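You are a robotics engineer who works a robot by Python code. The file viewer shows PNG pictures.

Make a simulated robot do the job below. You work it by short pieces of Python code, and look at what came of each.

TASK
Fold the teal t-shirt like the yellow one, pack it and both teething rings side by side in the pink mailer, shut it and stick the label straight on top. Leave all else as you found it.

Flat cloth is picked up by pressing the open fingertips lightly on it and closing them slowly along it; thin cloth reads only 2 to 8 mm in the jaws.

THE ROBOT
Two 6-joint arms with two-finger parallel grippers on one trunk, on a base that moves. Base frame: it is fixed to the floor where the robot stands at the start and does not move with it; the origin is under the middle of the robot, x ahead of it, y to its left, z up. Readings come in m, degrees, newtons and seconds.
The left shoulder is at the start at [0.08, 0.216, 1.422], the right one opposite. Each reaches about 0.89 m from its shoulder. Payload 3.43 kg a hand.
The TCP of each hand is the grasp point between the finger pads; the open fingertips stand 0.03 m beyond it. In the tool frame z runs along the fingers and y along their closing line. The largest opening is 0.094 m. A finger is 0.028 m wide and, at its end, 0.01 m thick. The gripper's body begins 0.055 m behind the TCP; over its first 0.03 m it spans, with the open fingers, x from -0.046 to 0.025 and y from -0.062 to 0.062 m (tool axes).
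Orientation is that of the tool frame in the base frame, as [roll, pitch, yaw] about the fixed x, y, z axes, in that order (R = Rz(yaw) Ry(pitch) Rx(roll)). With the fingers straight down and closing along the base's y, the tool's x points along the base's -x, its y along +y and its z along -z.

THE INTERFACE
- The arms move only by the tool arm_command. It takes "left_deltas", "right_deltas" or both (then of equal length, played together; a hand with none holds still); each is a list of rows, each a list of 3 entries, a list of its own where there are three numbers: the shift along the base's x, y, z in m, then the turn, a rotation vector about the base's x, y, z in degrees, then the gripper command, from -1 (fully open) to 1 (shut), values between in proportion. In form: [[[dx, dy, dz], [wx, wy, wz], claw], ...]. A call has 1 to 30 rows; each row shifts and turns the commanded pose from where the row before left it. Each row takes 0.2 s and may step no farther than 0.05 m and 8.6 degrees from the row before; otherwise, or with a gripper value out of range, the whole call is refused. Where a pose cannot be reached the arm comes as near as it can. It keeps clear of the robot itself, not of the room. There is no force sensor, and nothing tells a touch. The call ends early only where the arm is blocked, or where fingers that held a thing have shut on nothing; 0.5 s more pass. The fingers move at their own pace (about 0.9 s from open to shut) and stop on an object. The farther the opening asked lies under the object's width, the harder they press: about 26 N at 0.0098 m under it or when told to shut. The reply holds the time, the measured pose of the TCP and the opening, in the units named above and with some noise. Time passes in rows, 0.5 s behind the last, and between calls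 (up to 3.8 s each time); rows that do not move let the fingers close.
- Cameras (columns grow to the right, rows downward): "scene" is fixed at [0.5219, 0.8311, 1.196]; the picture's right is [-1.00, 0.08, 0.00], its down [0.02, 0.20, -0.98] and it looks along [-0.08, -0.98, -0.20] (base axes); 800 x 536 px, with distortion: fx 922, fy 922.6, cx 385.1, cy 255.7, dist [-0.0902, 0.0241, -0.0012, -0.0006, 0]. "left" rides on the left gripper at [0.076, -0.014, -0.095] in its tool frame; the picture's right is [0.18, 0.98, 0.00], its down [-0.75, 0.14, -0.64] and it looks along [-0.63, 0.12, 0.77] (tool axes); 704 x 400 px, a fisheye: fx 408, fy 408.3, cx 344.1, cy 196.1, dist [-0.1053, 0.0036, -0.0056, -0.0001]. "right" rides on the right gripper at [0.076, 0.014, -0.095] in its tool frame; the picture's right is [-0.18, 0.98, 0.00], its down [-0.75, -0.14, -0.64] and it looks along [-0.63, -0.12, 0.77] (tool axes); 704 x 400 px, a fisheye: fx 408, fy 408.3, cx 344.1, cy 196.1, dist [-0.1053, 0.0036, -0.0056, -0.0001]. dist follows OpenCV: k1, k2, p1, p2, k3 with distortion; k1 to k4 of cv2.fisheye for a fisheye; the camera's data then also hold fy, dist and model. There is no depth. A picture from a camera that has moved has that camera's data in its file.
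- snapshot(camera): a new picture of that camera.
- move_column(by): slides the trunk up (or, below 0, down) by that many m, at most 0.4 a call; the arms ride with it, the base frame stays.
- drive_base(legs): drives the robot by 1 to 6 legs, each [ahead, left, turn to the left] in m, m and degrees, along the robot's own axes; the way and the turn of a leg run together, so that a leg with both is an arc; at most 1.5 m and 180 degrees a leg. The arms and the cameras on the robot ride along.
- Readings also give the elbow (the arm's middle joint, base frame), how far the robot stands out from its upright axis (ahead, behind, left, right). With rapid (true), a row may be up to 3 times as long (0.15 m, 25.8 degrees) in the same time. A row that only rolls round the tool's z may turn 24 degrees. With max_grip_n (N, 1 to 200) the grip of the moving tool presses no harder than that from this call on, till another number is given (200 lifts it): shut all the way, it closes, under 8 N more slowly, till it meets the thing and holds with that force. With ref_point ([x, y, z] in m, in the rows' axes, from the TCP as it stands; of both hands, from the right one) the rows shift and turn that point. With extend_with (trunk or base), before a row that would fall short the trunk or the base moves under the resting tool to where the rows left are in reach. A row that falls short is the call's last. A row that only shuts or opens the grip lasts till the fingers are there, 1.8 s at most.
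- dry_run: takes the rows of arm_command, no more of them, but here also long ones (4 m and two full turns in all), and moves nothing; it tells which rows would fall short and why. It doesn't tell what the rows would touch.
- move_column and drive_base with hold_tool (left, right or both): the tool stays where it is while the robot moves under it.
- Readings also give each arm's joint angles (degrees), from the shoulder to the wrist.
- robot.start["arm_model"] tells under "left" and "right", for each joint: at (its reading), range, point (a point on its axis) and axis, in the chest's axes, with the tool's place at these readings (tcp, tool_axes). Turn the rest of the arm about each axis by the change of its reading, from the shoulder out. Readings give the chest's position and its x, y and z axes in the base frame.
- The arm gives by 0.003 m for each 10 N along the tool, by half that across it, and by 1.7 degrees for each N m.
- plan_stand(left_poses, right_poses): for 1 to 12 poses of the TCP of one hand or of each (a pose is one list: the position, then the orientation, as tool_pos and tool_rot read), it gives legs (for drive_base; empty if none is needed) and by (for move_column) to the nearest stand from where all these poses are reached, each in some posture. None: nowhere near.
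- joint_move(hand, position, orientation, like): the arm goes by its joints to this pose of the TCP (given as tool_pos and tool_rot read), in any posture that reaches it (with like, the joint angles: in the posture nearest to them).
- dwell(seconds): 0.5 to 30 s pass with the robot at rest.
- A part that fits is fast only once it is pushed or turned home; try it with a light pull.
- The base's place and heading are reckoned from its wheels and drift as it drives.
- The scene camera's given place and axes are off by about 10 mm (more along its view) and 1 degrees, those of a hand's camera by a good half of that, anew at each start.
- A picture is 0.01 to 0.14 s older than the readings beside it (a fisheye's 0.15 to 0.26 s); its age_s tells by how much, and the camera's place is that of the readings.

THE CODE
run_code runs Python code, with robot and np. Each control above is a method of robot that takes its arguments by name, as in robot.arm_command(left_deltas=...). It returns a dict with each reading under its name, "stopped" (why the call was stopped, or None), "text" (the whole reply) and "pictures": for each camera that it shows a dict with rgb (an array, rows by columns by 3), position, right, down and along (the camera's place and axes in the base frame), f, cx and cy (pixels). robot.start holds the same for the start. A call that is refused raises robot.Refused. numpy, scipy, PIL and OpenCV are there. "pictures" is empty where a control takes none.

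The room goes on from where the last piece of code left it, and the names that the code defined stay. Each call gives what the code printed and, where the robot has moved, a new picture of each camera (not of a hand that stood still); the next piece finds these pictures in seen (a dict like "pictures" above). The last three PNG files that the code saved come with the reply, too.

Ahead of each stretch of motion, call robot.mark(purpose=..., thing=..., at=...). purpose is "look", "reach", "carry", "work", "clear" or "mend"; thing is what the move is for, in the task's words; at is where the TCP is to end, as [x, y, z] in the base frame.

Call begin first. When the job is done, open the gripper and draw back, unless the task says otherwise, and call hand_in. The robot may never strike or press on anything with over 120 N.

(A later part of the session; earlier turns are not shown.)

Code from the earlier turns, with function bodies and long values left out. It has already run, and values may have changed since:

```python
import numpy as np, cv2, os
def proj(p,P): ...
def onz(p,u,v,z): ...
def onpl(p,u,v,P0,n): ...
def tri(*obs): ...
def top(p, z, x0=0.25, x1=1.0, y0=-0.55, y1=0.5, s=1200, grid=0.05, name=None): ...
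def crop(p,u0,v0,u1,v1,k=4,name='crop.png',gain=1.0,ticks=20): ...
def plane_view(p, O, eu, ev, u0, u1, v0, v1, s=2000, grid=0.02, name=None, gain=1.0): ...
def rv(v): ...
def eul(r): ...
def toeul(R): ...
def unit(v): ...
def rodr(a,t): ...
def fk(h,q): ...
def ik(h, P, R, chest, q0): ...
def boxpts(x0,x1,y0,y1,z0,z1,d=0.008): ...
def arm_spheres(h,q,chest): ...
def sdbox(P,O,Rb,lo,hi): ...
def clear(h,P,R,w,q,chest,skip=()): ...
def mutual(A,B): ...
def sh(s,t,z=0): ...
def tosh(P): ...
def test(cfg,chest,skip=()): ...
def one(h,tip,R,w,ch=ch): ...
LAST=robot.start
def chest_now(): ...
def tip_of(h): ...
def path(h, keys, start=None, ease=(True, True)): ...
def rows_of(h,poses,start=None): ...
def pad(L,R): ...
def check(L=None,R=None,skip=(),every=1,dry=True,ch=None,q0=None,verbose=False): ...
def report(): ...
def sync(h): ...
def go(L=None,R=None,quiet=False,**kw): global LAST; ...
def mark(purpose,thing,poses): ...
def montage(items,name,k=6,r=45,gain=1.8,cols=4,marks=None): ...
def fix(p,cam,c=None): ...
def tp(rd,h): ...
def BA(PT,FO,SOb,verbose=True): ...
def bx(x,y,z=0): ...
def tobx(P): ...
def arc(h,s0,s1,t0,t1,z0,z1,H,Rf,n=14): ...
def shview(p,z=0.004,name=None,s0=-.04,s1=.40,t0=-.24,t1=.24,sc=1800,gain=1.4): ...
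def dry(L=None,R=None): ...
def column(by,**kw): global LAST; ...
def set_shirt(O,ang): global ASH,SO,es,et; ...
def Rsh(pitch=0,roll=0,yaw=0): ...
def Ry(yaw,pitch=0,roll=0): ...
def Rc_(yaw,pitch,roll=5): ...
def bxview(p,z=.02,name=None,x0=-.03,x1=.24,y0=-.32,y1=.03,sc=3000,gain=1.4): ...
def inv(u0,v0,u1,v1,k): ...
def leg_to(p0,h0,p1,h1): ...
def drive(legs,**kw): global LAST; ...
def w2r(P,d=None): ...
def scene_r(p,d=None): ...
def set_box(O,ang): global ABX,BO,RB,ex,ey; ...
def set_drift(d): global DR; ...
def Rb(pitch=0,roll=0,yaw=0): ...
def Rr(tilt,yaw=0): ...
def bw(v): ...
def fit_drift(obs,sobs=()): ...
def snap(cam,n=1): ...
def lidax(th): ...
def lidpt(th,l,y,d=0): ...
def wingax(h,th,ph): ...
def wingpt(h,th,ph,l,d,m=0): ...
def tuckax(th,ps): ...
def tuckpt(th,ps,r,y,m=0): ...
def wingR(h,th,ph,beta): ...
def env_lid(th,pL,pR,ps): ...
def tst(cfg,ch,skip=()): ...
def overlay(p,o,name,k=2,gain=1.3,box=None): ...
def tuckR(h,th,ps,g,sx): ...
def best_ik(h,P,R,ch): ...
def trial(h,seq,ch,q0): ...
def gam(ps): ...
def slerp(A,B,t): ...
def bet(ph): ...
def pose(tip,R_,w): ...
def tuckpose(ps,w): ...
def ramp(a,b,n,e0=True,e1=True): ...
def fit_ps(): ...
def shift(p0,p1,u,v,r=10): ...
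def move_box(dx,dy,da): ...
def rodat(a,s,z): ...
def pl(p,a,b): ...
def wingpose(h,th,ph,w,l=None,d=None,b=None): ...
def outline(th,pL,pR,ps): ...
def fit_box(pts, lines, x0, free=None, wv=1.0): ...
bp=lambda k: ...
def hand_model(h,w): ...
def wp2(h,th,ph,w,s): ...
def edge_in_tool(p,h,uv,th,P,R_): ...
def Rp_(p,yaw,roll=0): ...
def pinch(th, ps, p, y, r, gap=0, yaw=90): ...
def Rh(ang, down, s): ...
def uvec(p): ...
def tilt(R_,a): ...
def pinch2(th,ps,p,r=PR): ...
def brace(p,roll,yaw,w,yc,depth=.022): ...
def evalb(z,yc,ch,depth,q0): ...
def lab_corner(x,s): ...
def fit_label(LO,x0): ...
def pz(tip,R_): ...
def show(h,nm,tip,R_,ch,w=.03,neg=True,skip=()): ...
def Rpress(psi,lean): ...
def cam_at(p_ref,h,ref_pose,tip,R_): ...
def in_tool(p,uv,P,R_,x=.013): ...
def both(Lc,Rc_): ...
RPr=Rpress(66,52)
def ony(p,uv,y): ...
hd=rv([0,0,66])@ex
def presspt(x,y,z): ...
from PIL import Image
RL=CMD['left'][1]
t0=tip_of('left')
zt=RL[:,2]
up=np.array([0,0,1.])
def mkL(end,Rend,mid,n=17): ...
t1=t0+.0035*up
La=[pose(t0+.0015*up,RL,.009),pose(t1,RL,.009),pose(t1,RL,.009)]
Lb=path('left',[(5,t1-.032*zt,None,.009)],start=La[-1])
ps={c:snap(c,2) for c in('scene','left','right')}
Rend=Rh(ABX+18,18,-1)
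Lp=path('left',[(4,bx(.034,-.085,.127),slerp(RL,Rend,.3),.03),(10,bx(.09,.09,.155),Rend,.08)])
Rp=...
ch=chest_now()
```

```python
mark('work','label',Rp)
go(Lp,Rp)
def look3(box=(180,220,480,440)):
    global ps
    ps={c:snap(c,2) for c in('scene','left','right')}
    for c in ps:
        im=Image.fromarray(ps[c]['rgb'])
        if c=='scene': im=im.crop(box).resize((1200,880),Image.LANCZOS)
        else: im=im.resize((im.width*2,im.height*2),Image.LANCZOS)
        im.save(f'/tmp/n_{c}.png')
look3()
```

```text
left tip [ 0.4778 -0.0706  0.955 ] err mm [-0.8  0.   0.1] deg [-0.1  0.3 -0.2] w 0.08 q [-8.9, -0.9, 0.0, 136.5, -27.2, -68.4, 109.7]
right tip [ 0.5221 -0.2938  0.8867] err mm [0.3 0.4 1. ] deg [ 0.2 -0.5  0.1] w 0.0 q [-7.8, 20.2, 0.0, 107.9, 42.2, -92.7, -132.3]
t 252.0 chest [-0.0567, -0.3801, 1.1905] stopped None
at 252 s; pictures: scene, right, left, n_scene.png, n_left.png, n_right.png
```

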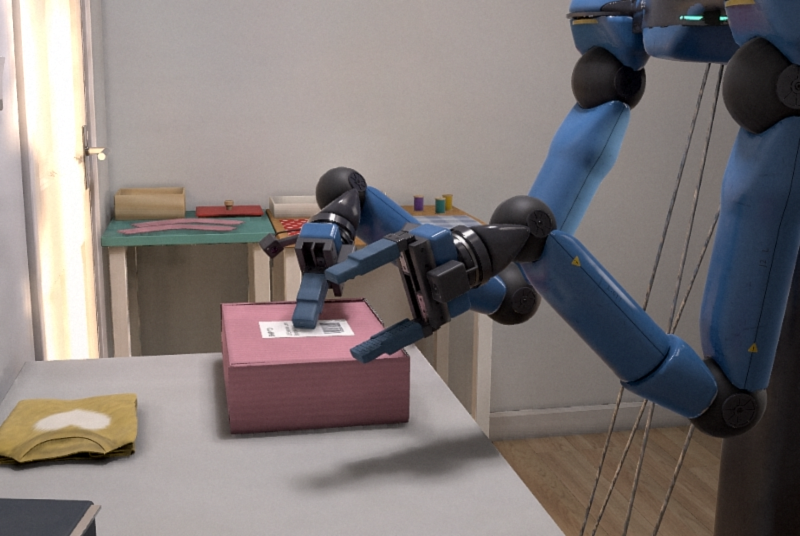

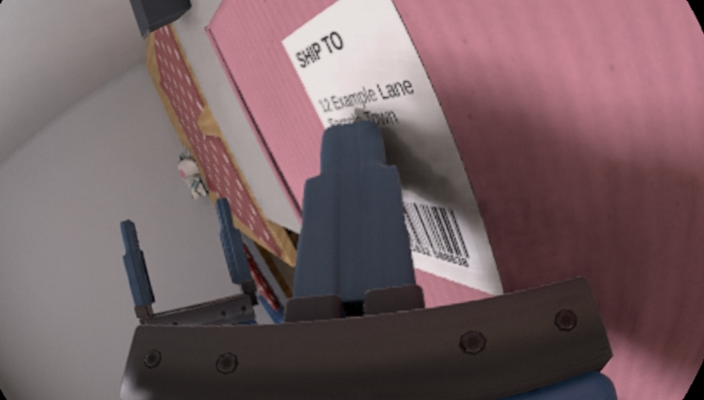

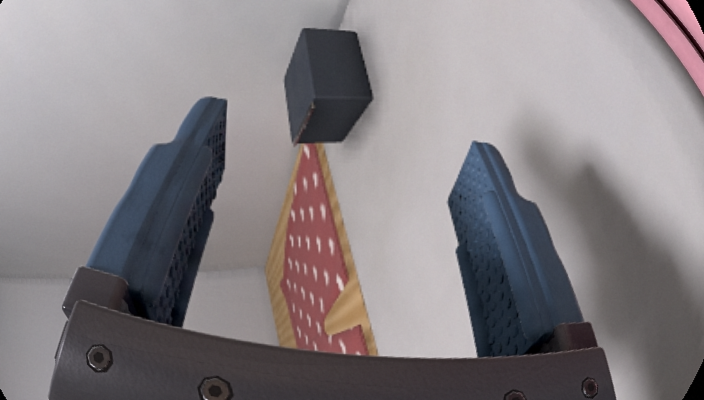

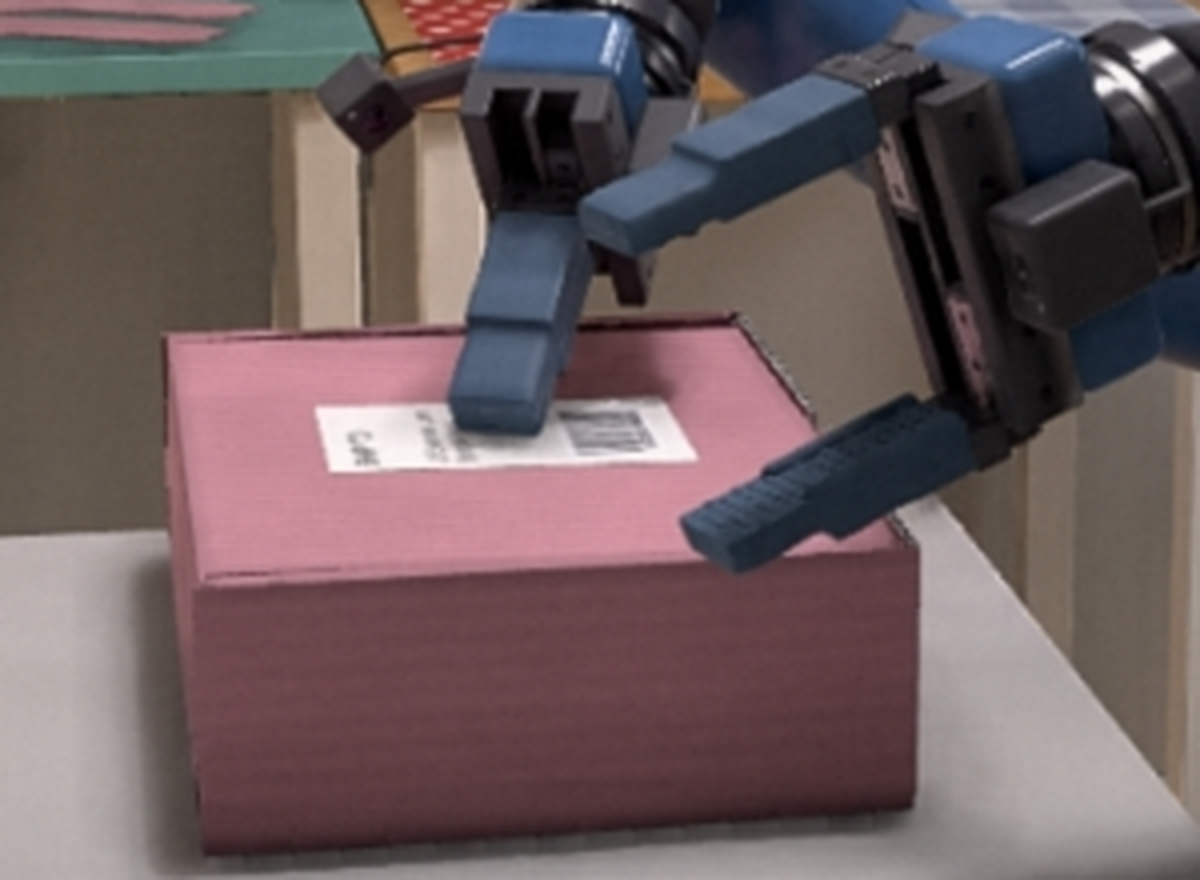

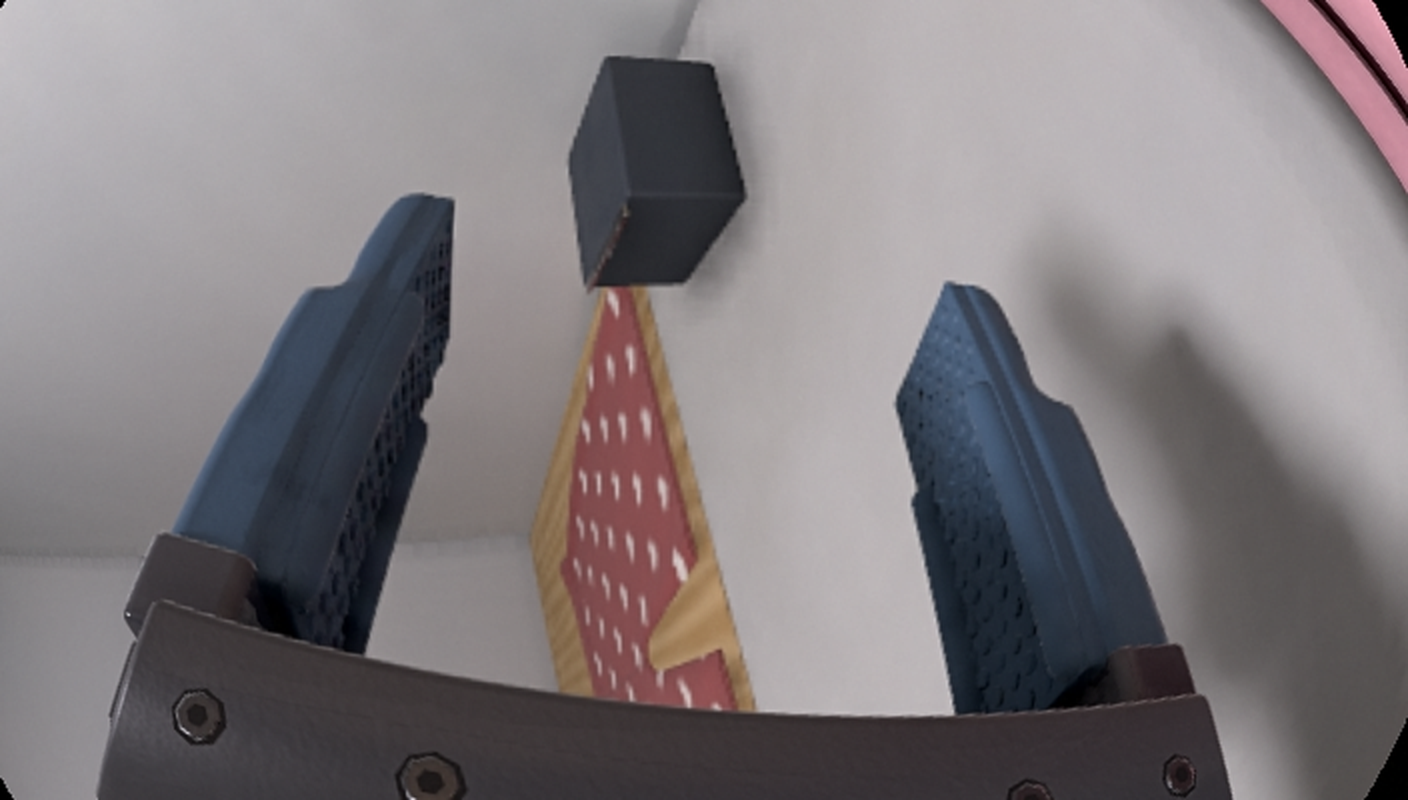

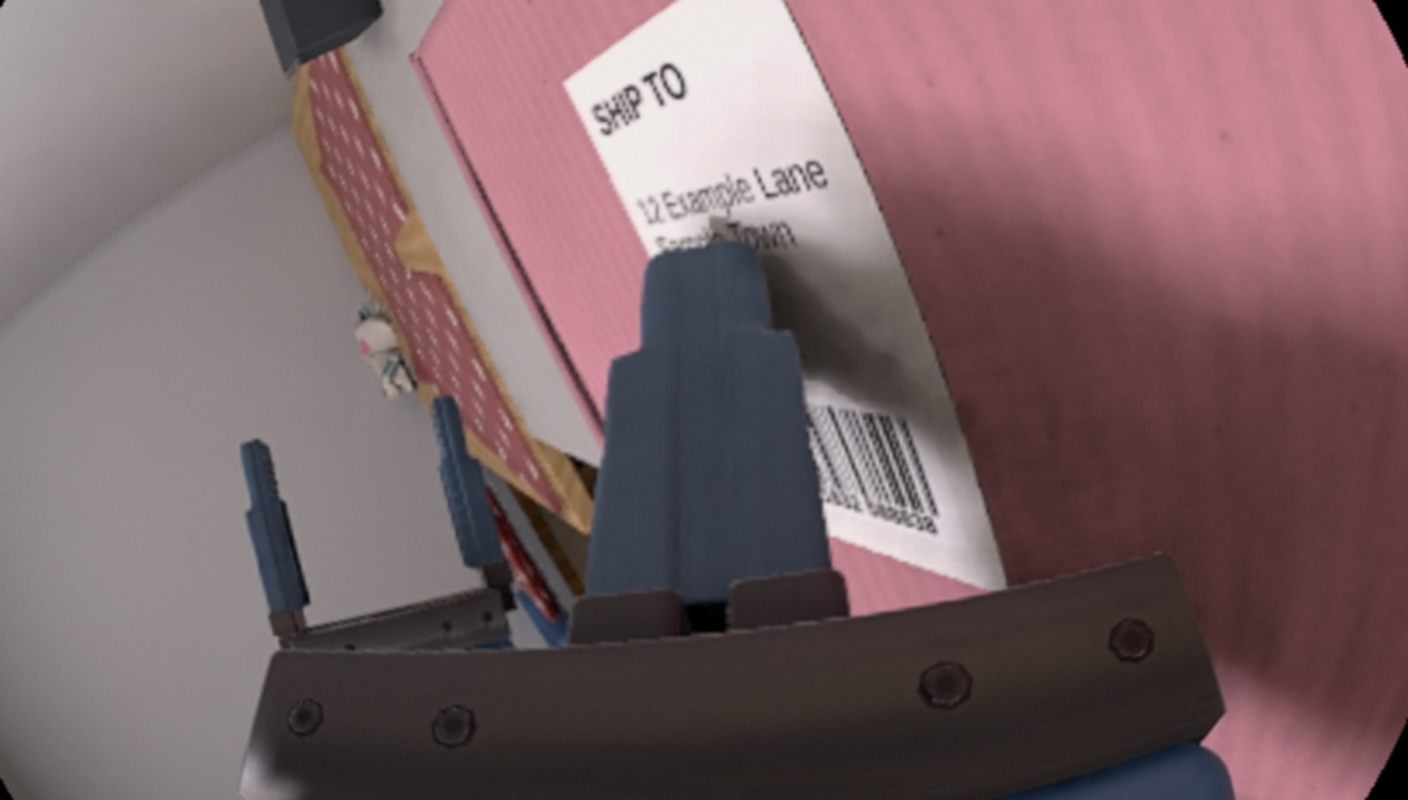

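```python
Rp=path('right',[(2,presspt(.101,-.142,.096),None,None),(4,presspt(.069,-.142,.097),None,None),(6,presspt(.064,-.142,.089),None,None),(8,presspt(.064,-.142,.0845),None,None),(10,None,None,None)])
check(None,Rp,skip=('tuck','tuck2'),dry=False)
mark('work','label',Rp)
go(None,Rp)
look3()
```

```text
right max step 0.017 m 0.0 deg 10 rows
{'left': {'err': (0.0, 9), 'mar': (11, 0), 'clr': (0.056, 'wallL', 0)}, 'right': {'err': (0.0, 9), 'mar': (19, 3), 'clr': (-0.001, 'lid', 6)}} mutual (0.113, 4) end q {'left': [-9.0, -1.0, 0.0, 136.0, -28.0, -68.0, 110.0], 'right': [-9.0, 15.0, 0.0, 116.0, 42.0, -94.0, -130.0]}
left tip [ 0.478  -0.0708  0.9545] err mm [-0.6 -0.2 -0.4] deg [-0.1  0.3 -0.2] w 0.08 q [-9.0, -0.9, 0.0, 136.4, -27.3, -68.3, 109.8]
right tip [ 0.4831 -0.2988  0.8853] err mm [-0.   0.3  0.6] deg [ 0.2 -0.5  0.1] w 0.0 q [-8.6, 14.9, 0.0, 115.8, 41.8, -94.2, -130.2]
t 254.2 chest [-0.0567, -0.3801, 1.1905] stopped None
at 254 s; pictures: scene, right, n_scene.png, n_left.png, n_right.png
```

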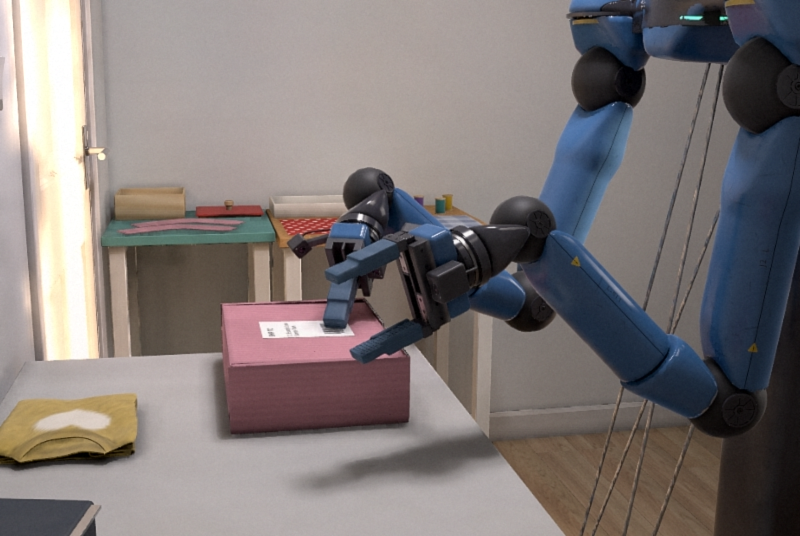

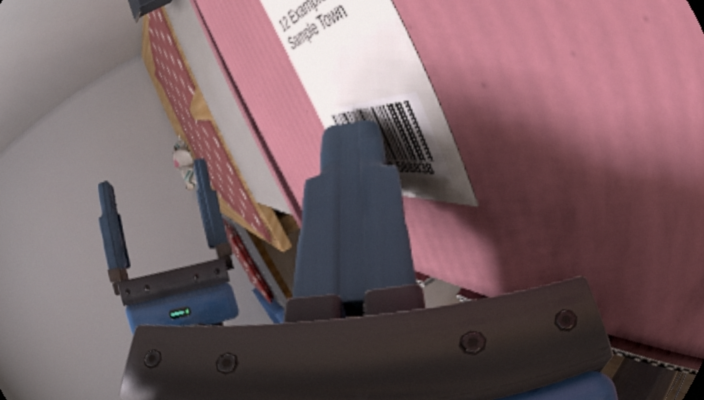

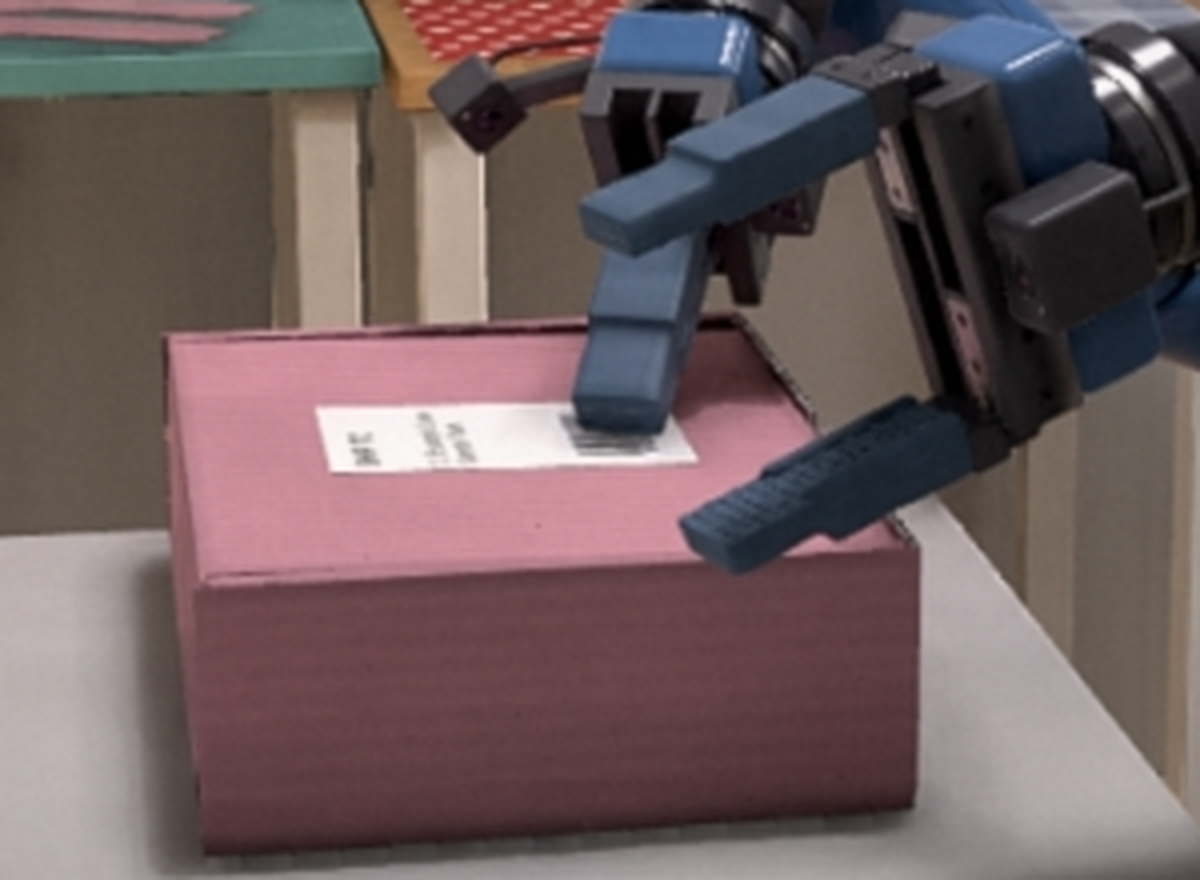

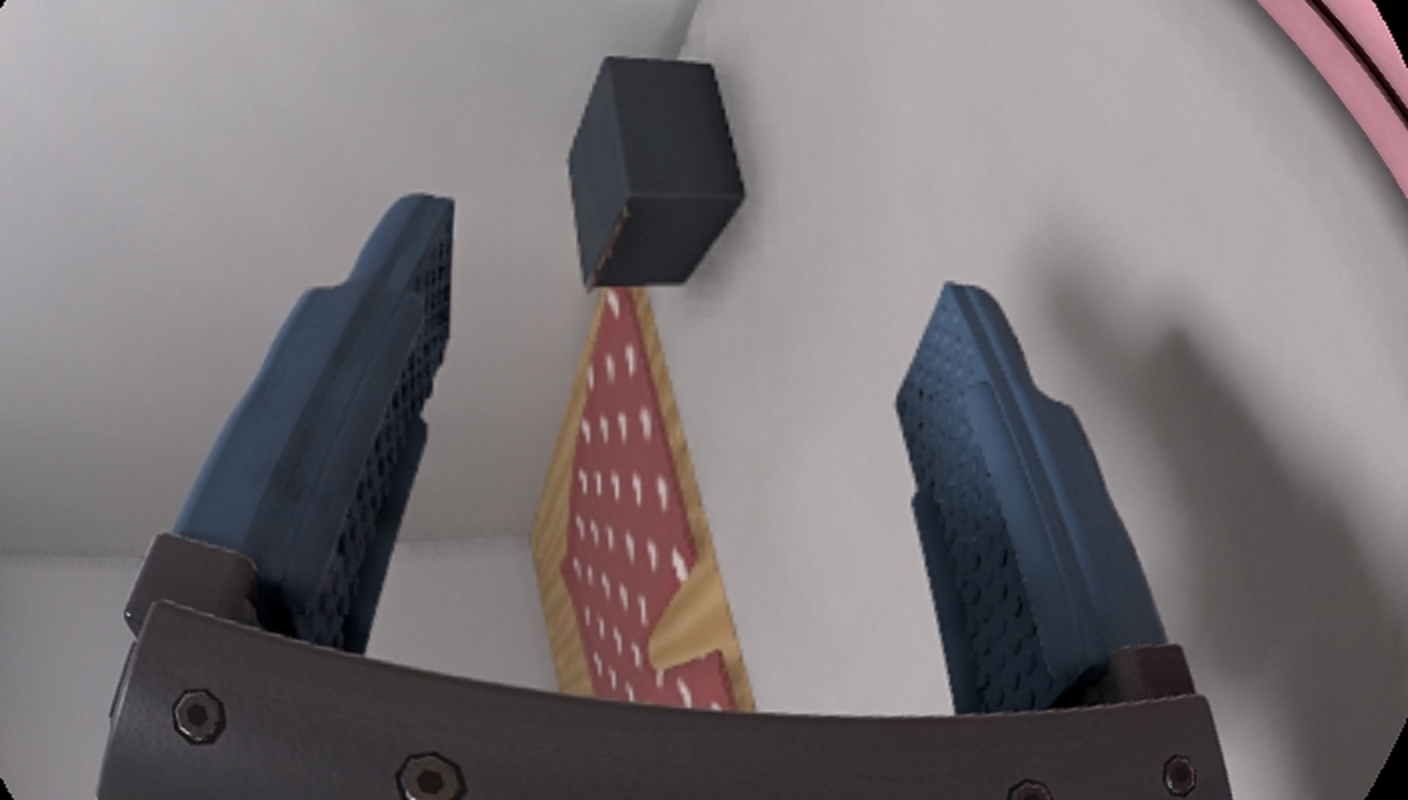

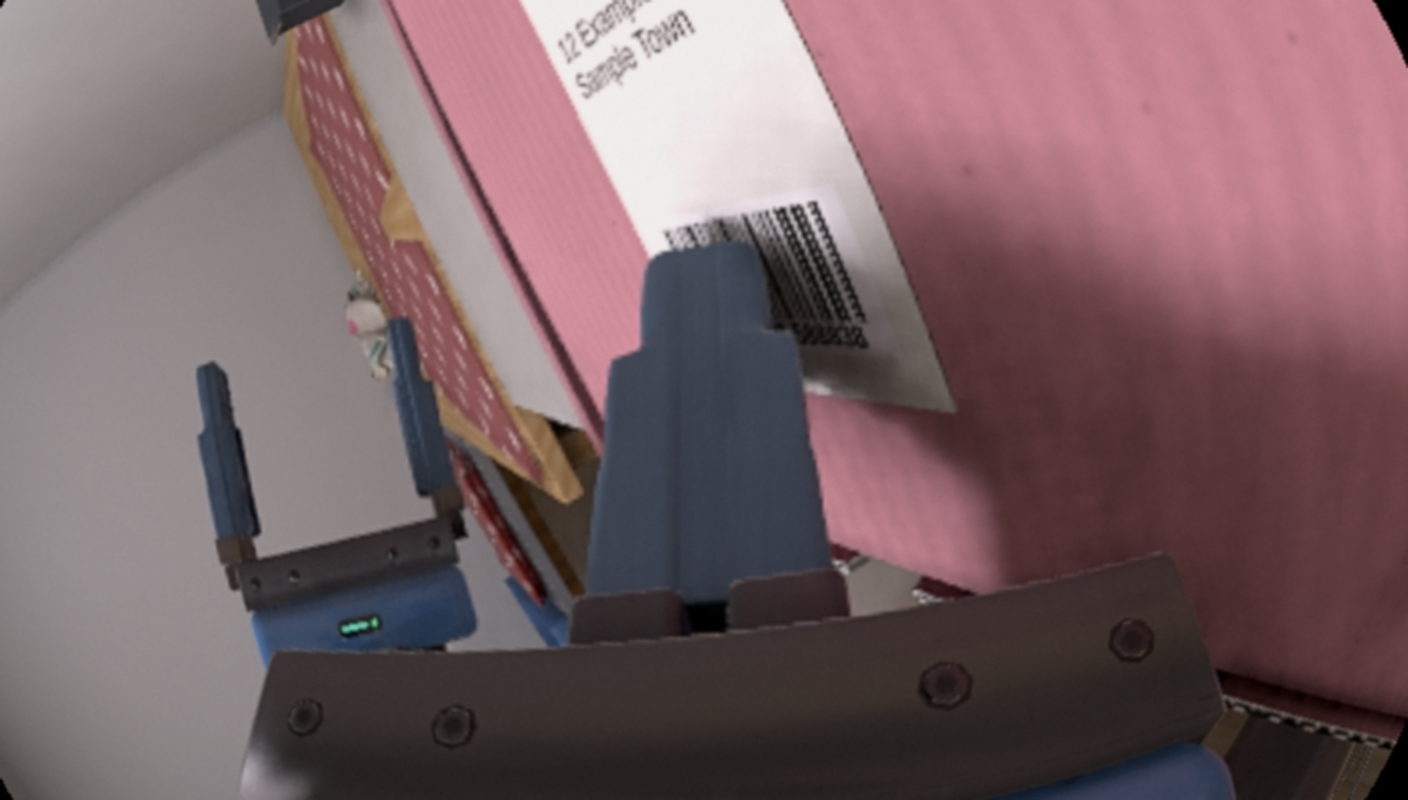

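```python
Re=Rpress(60,62)
Rp=path('right',[(2,presspt(.064,-.144,.102),None,0.0),(5,presspt(.072,-.185,.16),slerp(RPr,Re,.45),.05),(10,presspt(.09,-.27,.225),Re,.094)])
Lp=path('left',[(10,bx(.085,.135,.205),Rh(ABX+18,14,-1),.094)])
check(Lp,Rp,skip=('tuck','tuck2'),dry=True,verbose=True)
```

```text
left max step 0.009 m 0.5 deg 10 rows
right max step 0.027 m 2.2 deg 10 rows
0 left [ -9.  -1.   0. 137. -27. -68. 110.] 0.0 wallL 0.059
0 right [  -9.   16.    0.  116.   42.  -95. -129.] 0.0 lid 0.003
1 left [ -8.  -1.   0. 137. -27. -68. 109.] 0.0 wallL 0.064
1 right [  -8.   17.    0.  117.   42.  -97. -128.] 0.0 lid 0.014
2 left [ -7.  -0.   0. 138. -26. -68. 108.] 0.0 wallF 0.071
2 right [  -7.   18.    0.  119.   43.  -98. -127.] 0.0 lid 0.024
3 left [ -6.  -0.   0. 138. -25. -68. 107.] 0.0 wallL 0.079
3 right [  -4.   19.    0.  120.   46. -100. -125.] 0.0 lid 0.039
4 left [ -5.   0.   0. 139. -23. -68. 106.] 0.0 wallF 0.087
4 right [  -2.   20.    0.  122.   48. -101. -124.] 0.0 lid 0.051
5 left [ -4.   1.   0. 140. -22. -68. 105.] 0.0 wallF 0.095
5 right [   1.   22.    0.  122.   51. -102. -123.] 0.0 lid 0.063
6 left [ -2.   1.   0. 140. -21. -69. 103.] 0.0 wallL 0.103
6 right [   5.   23.    0.  122.   54. -103. -122.] 0.0 lid 0.075
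7 left [ -1.   1.   0. 141. -20. -69. 103.] 0.0 wallL 0.11
7 right [   8.   25.    0.  122.   56. -104. -121.] 0.0 lid 0.086
8 left [ -1.   2.   0. 141. -19. -69. 102.] 0.0 wallL 0.115
8 right [  10.   26.    0.  122.   59. -104. -121.] 0.0 lid 0.093
9 left [ -0.   2.   0. 141. -19. -69. 101.] 0.0 wallL 0.119
9 right [  12.   27.    0.  121.   60. -105. -121.] 0.0 lid 0.095
{'left': {'err': (0.0, 9), 'mar': (6, 7), 'clr': (0.059, 'wallL', 0)}, 'right': {'err': (0.0, 9), 'mar': (10, 9), 'clr': (0.003, 'lid', 0)}} mutual (0.116, 0) end q {'left': [-0.0, 2.0, 0.0, 141.0, -19.0, -69.0, 101.0], 'right': [12.0, 27.0, 0.0, 121.0, 60.0, -105.0, -121.0]}
DRY: every row is in reach
at 254 s; pictures: scene
```

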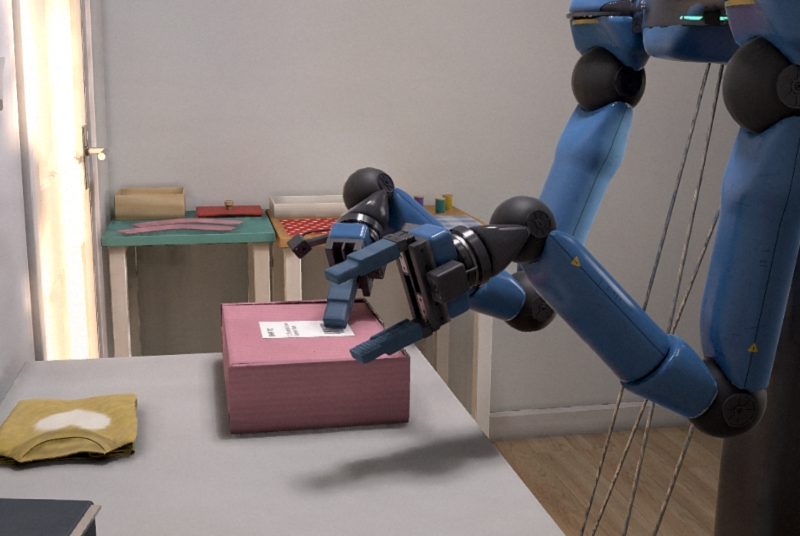

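```python
Re=Rpress(60,66)
Rp=path('right',[(2,presspt(.064,-.144,.102),None,0.0),(5,presspt(.072,-.185,.165),slerp(RPr,Re,.45),.05),(10,presspt(.095,-.27,.245),Re,.094)])
check(Lp,Rp,skip=('tuck','tuck2'),dry=False)
mark('clear','pink mailer',Rp)
go(Lp,Rp)
look3((150,220,450,440))
```

```text
left max step 0.009 m 0.5 deg 10 rows
right max step 0.029 m 2.9 deg 10 rows
{'left': {'err': (0.0, 9), 'mar': (6, 7), 'clr': (0.059, 'wallL', 0)}, 'right': {'err': (0.0, 9), 'mar': (13, 8), 'clr': (0.003, 'lid', 0)}} mutual (0.116, 0) end q {'left': [-0.0, 2.0, 0.0, 141.0, -19.0, -69.0, 101.0], 'right': [12.0, 28.0, 0.0, 121.0, 63.0, -102.0, -120.0]}
left tip [ 0.4681 -0.0266  1.0041] err mm [ 0.1 -0.2 -0.8] deg [0.1 0.3 0.1] w 0.0941 q [-0.2, 1.8, 0.0, 141.5, -18.9, -69.2, 101.4]
right tip [ 0.5303 -0.422   1.0431] err mm [ 0.8  0.4 -1.8] deg [-0.2 -0.   0.2] w 0.0939 q [12.4, 27.9, 0.0, 120.8, 62.7, -101.9, -120.6]
t 256.8 chest [-0.0561, -0.38, 1.1905] stopped None
at 257 s; pictures: scene, right, left, n_scene.png, n_left.png, n_right.png
```

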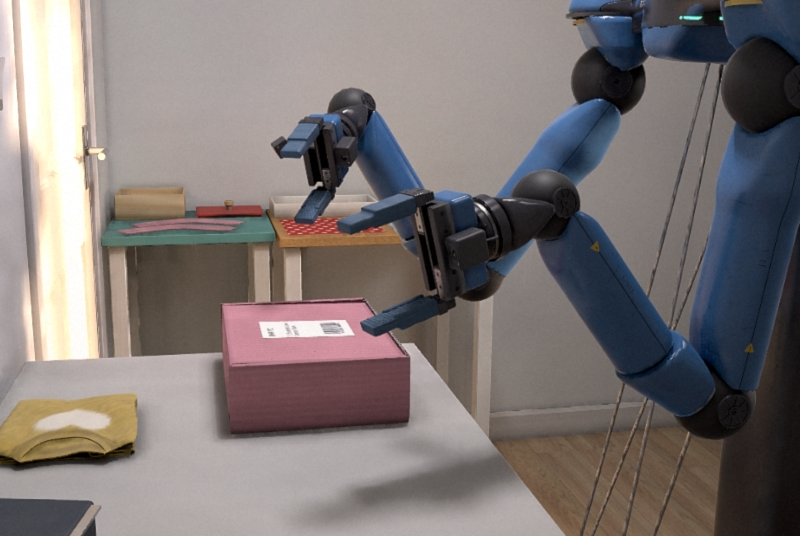

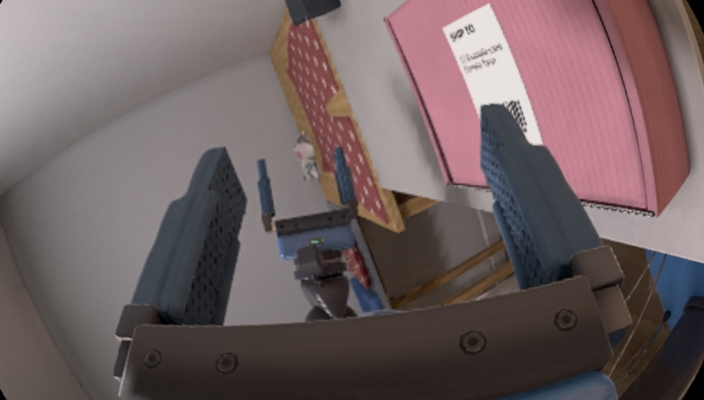

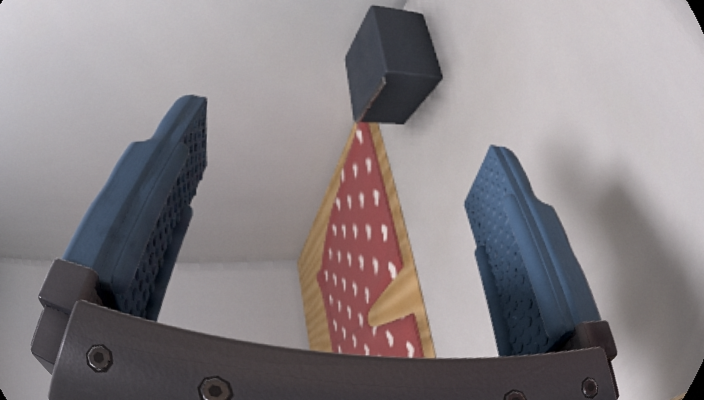

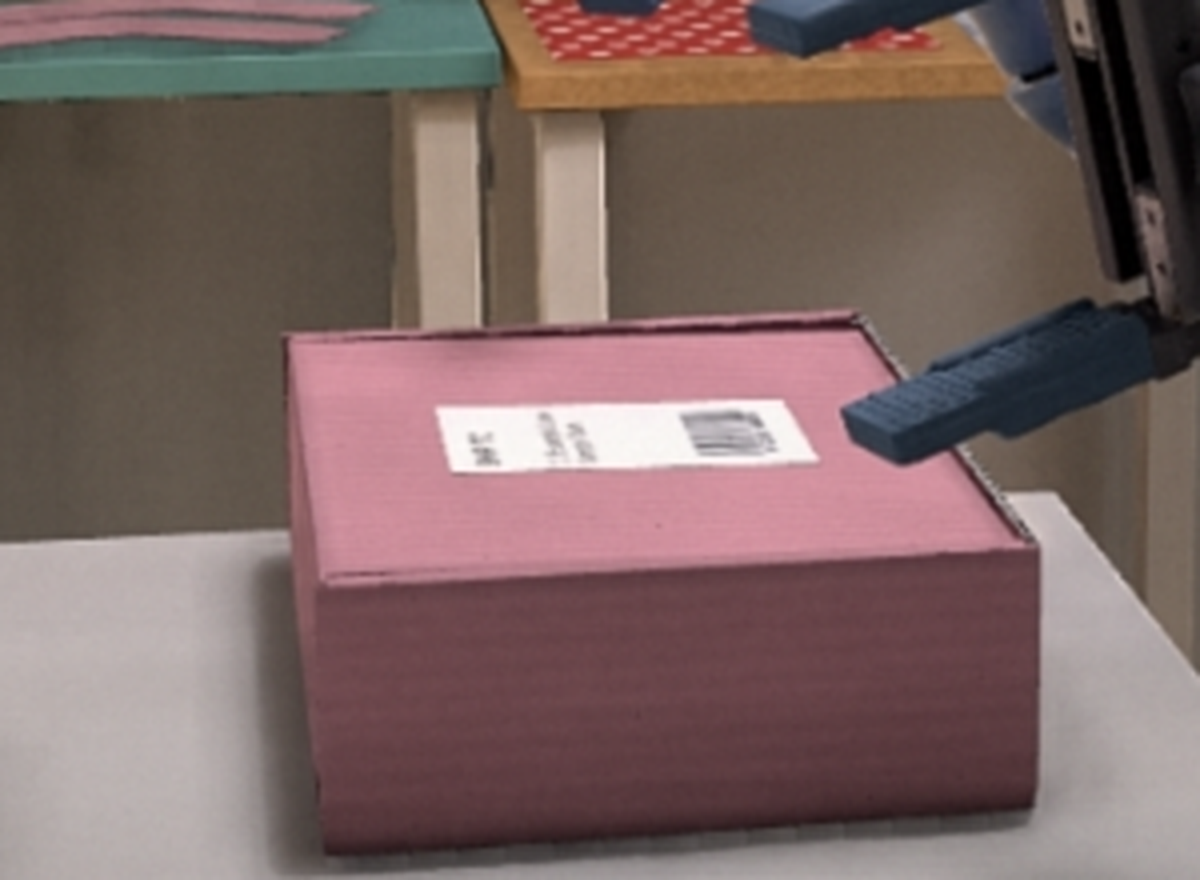

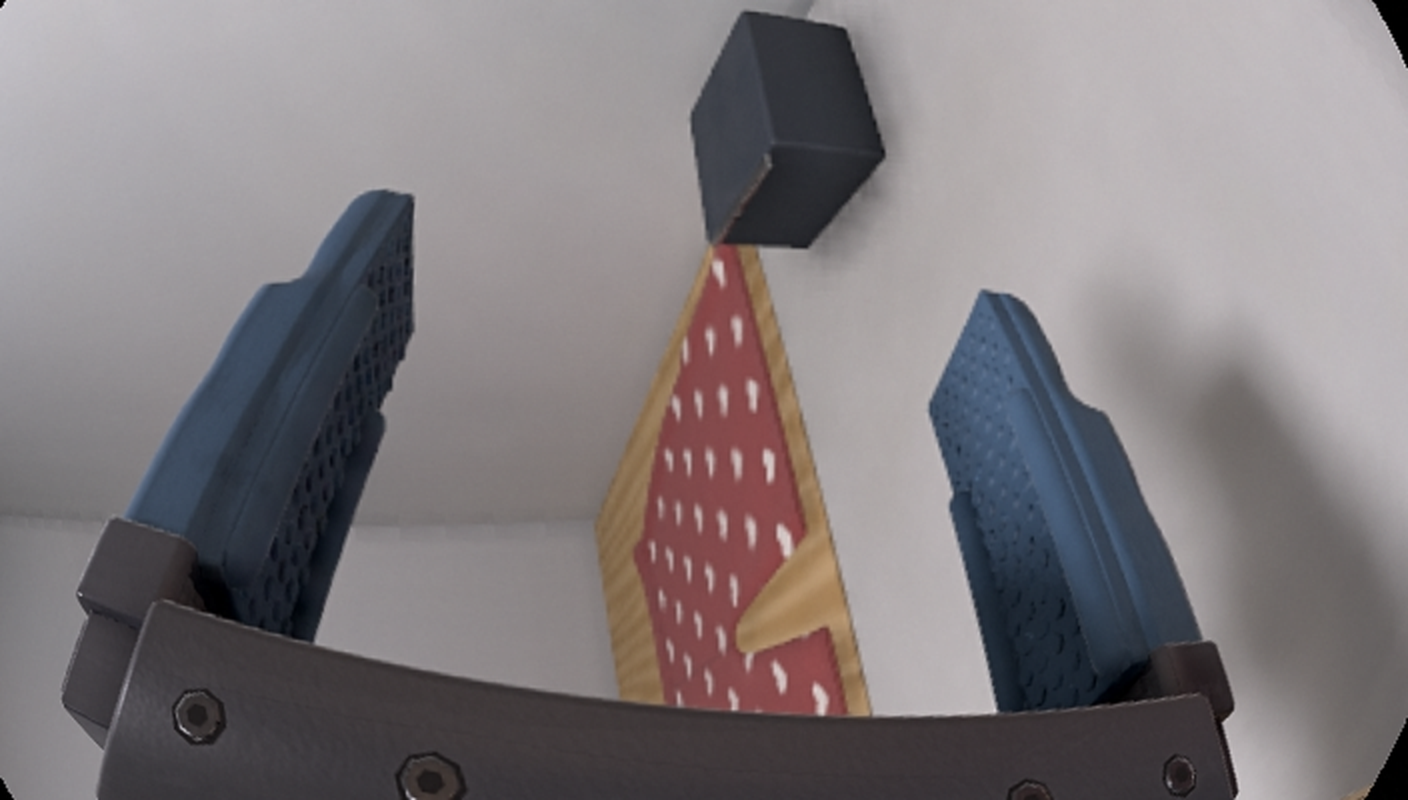

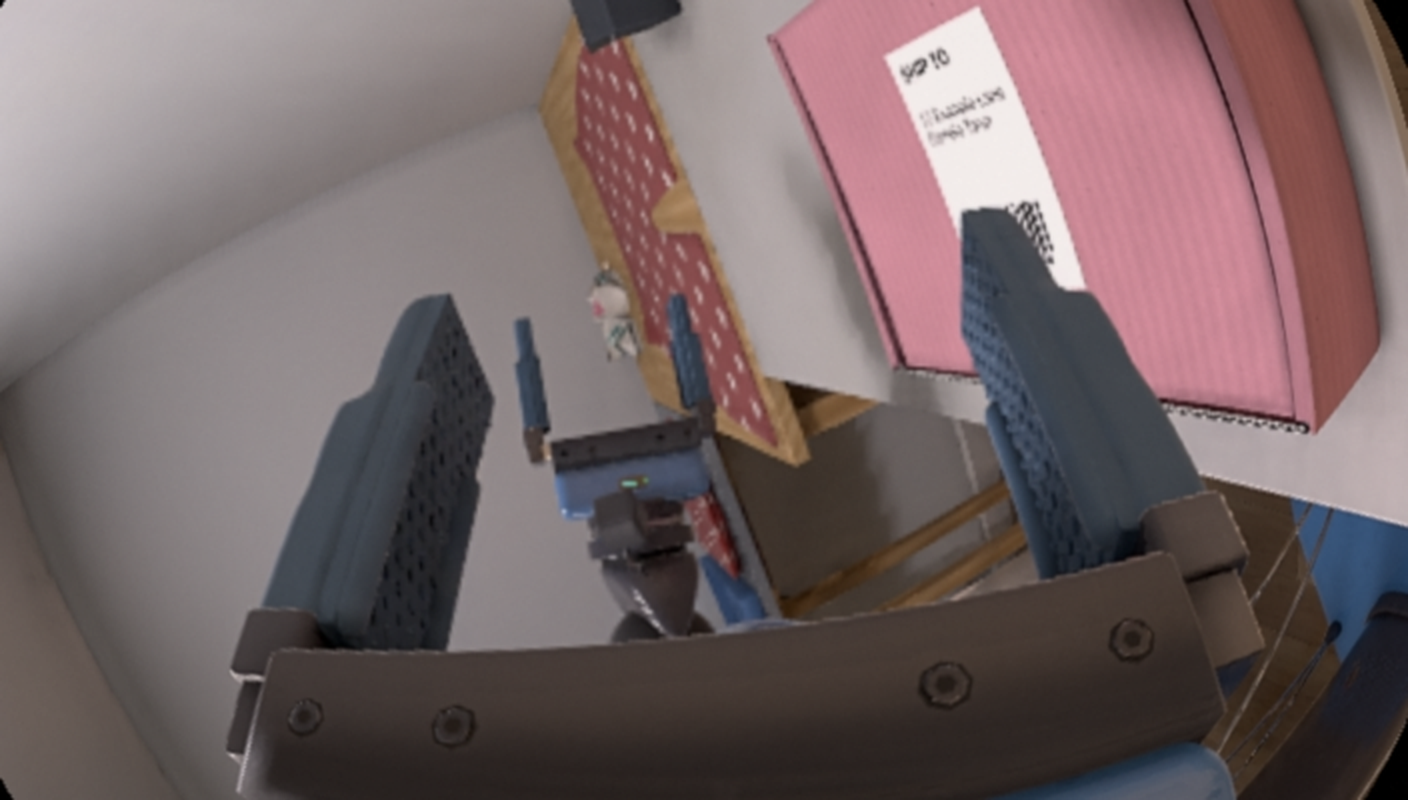

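```python
pr=snap('right',4); psn=snap('scene',4)
bxview(pr,0.079,'/tmp/top_final.png',-0.03,0.23,-0.32,0.03,3000,1.0)
s0=robot.start['pictures']['scene']['rgb']
Image.fromarray(np.vstack([s0,psn['rgb']])).resize((1200,1608),Image.LANCZOS).save('/tmp/cmp.png')
```

```text
at 257 s; pictures: top_final.png, cmp.png
```

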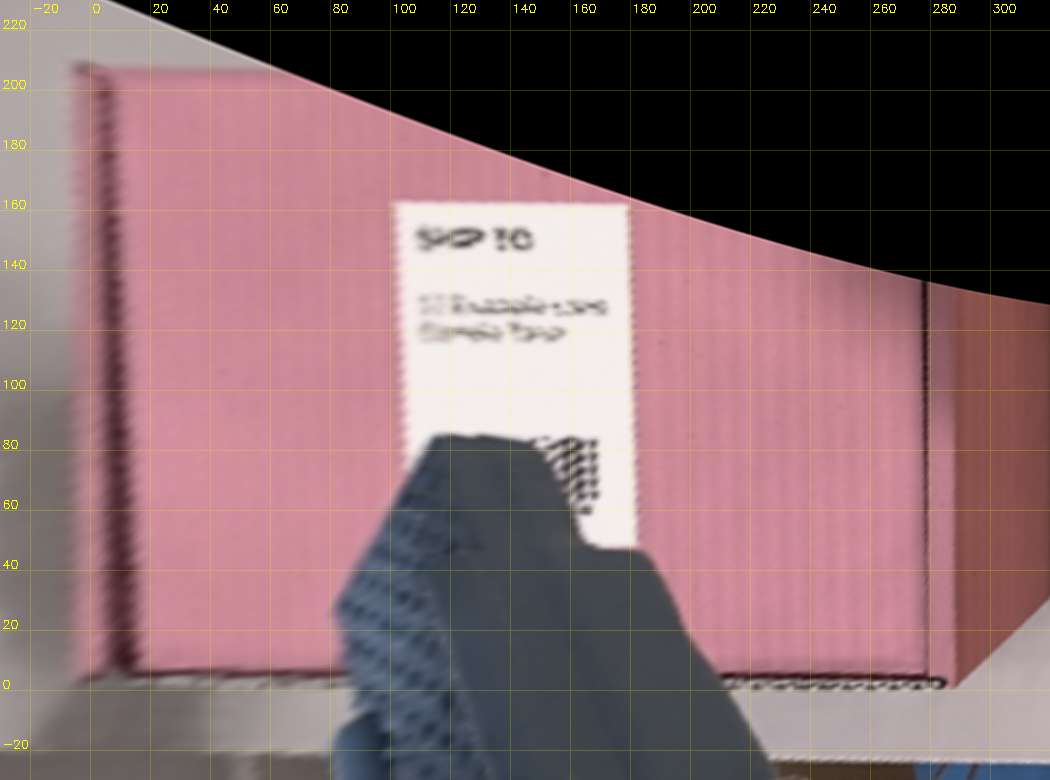

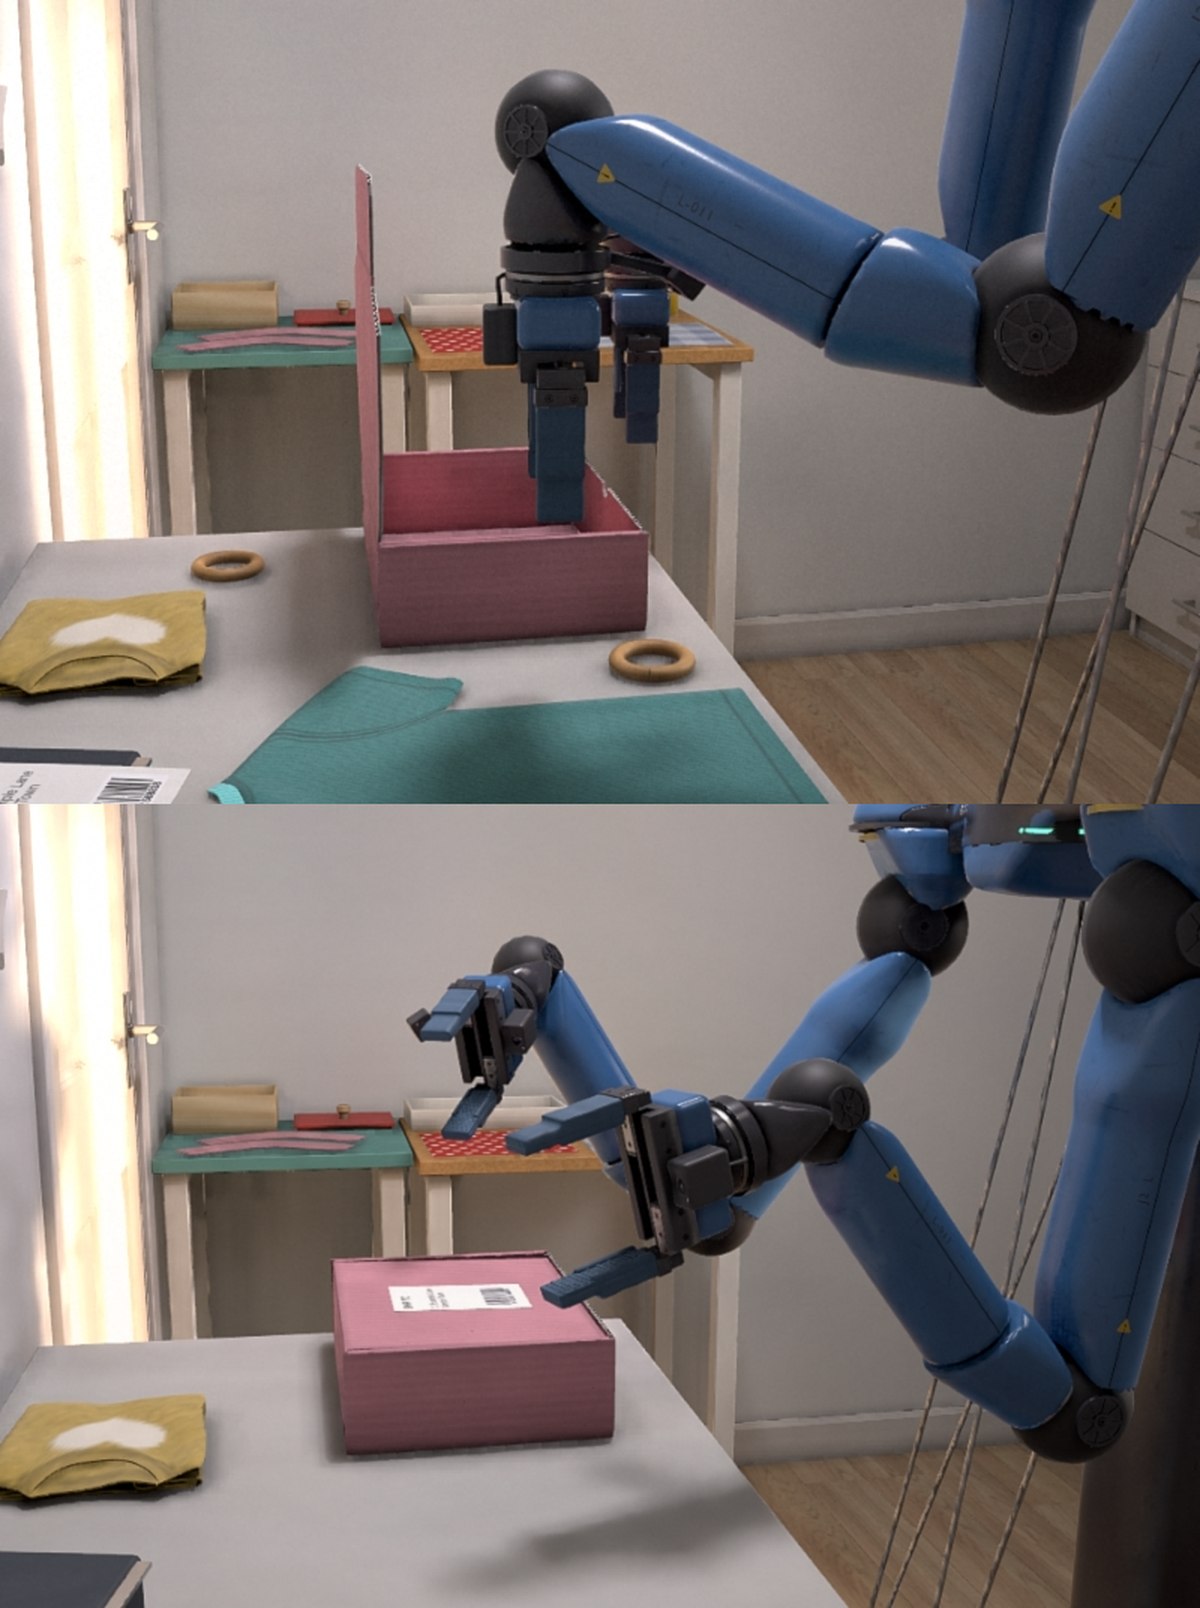

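Request:
hand_in()

```text
Handed in.
```

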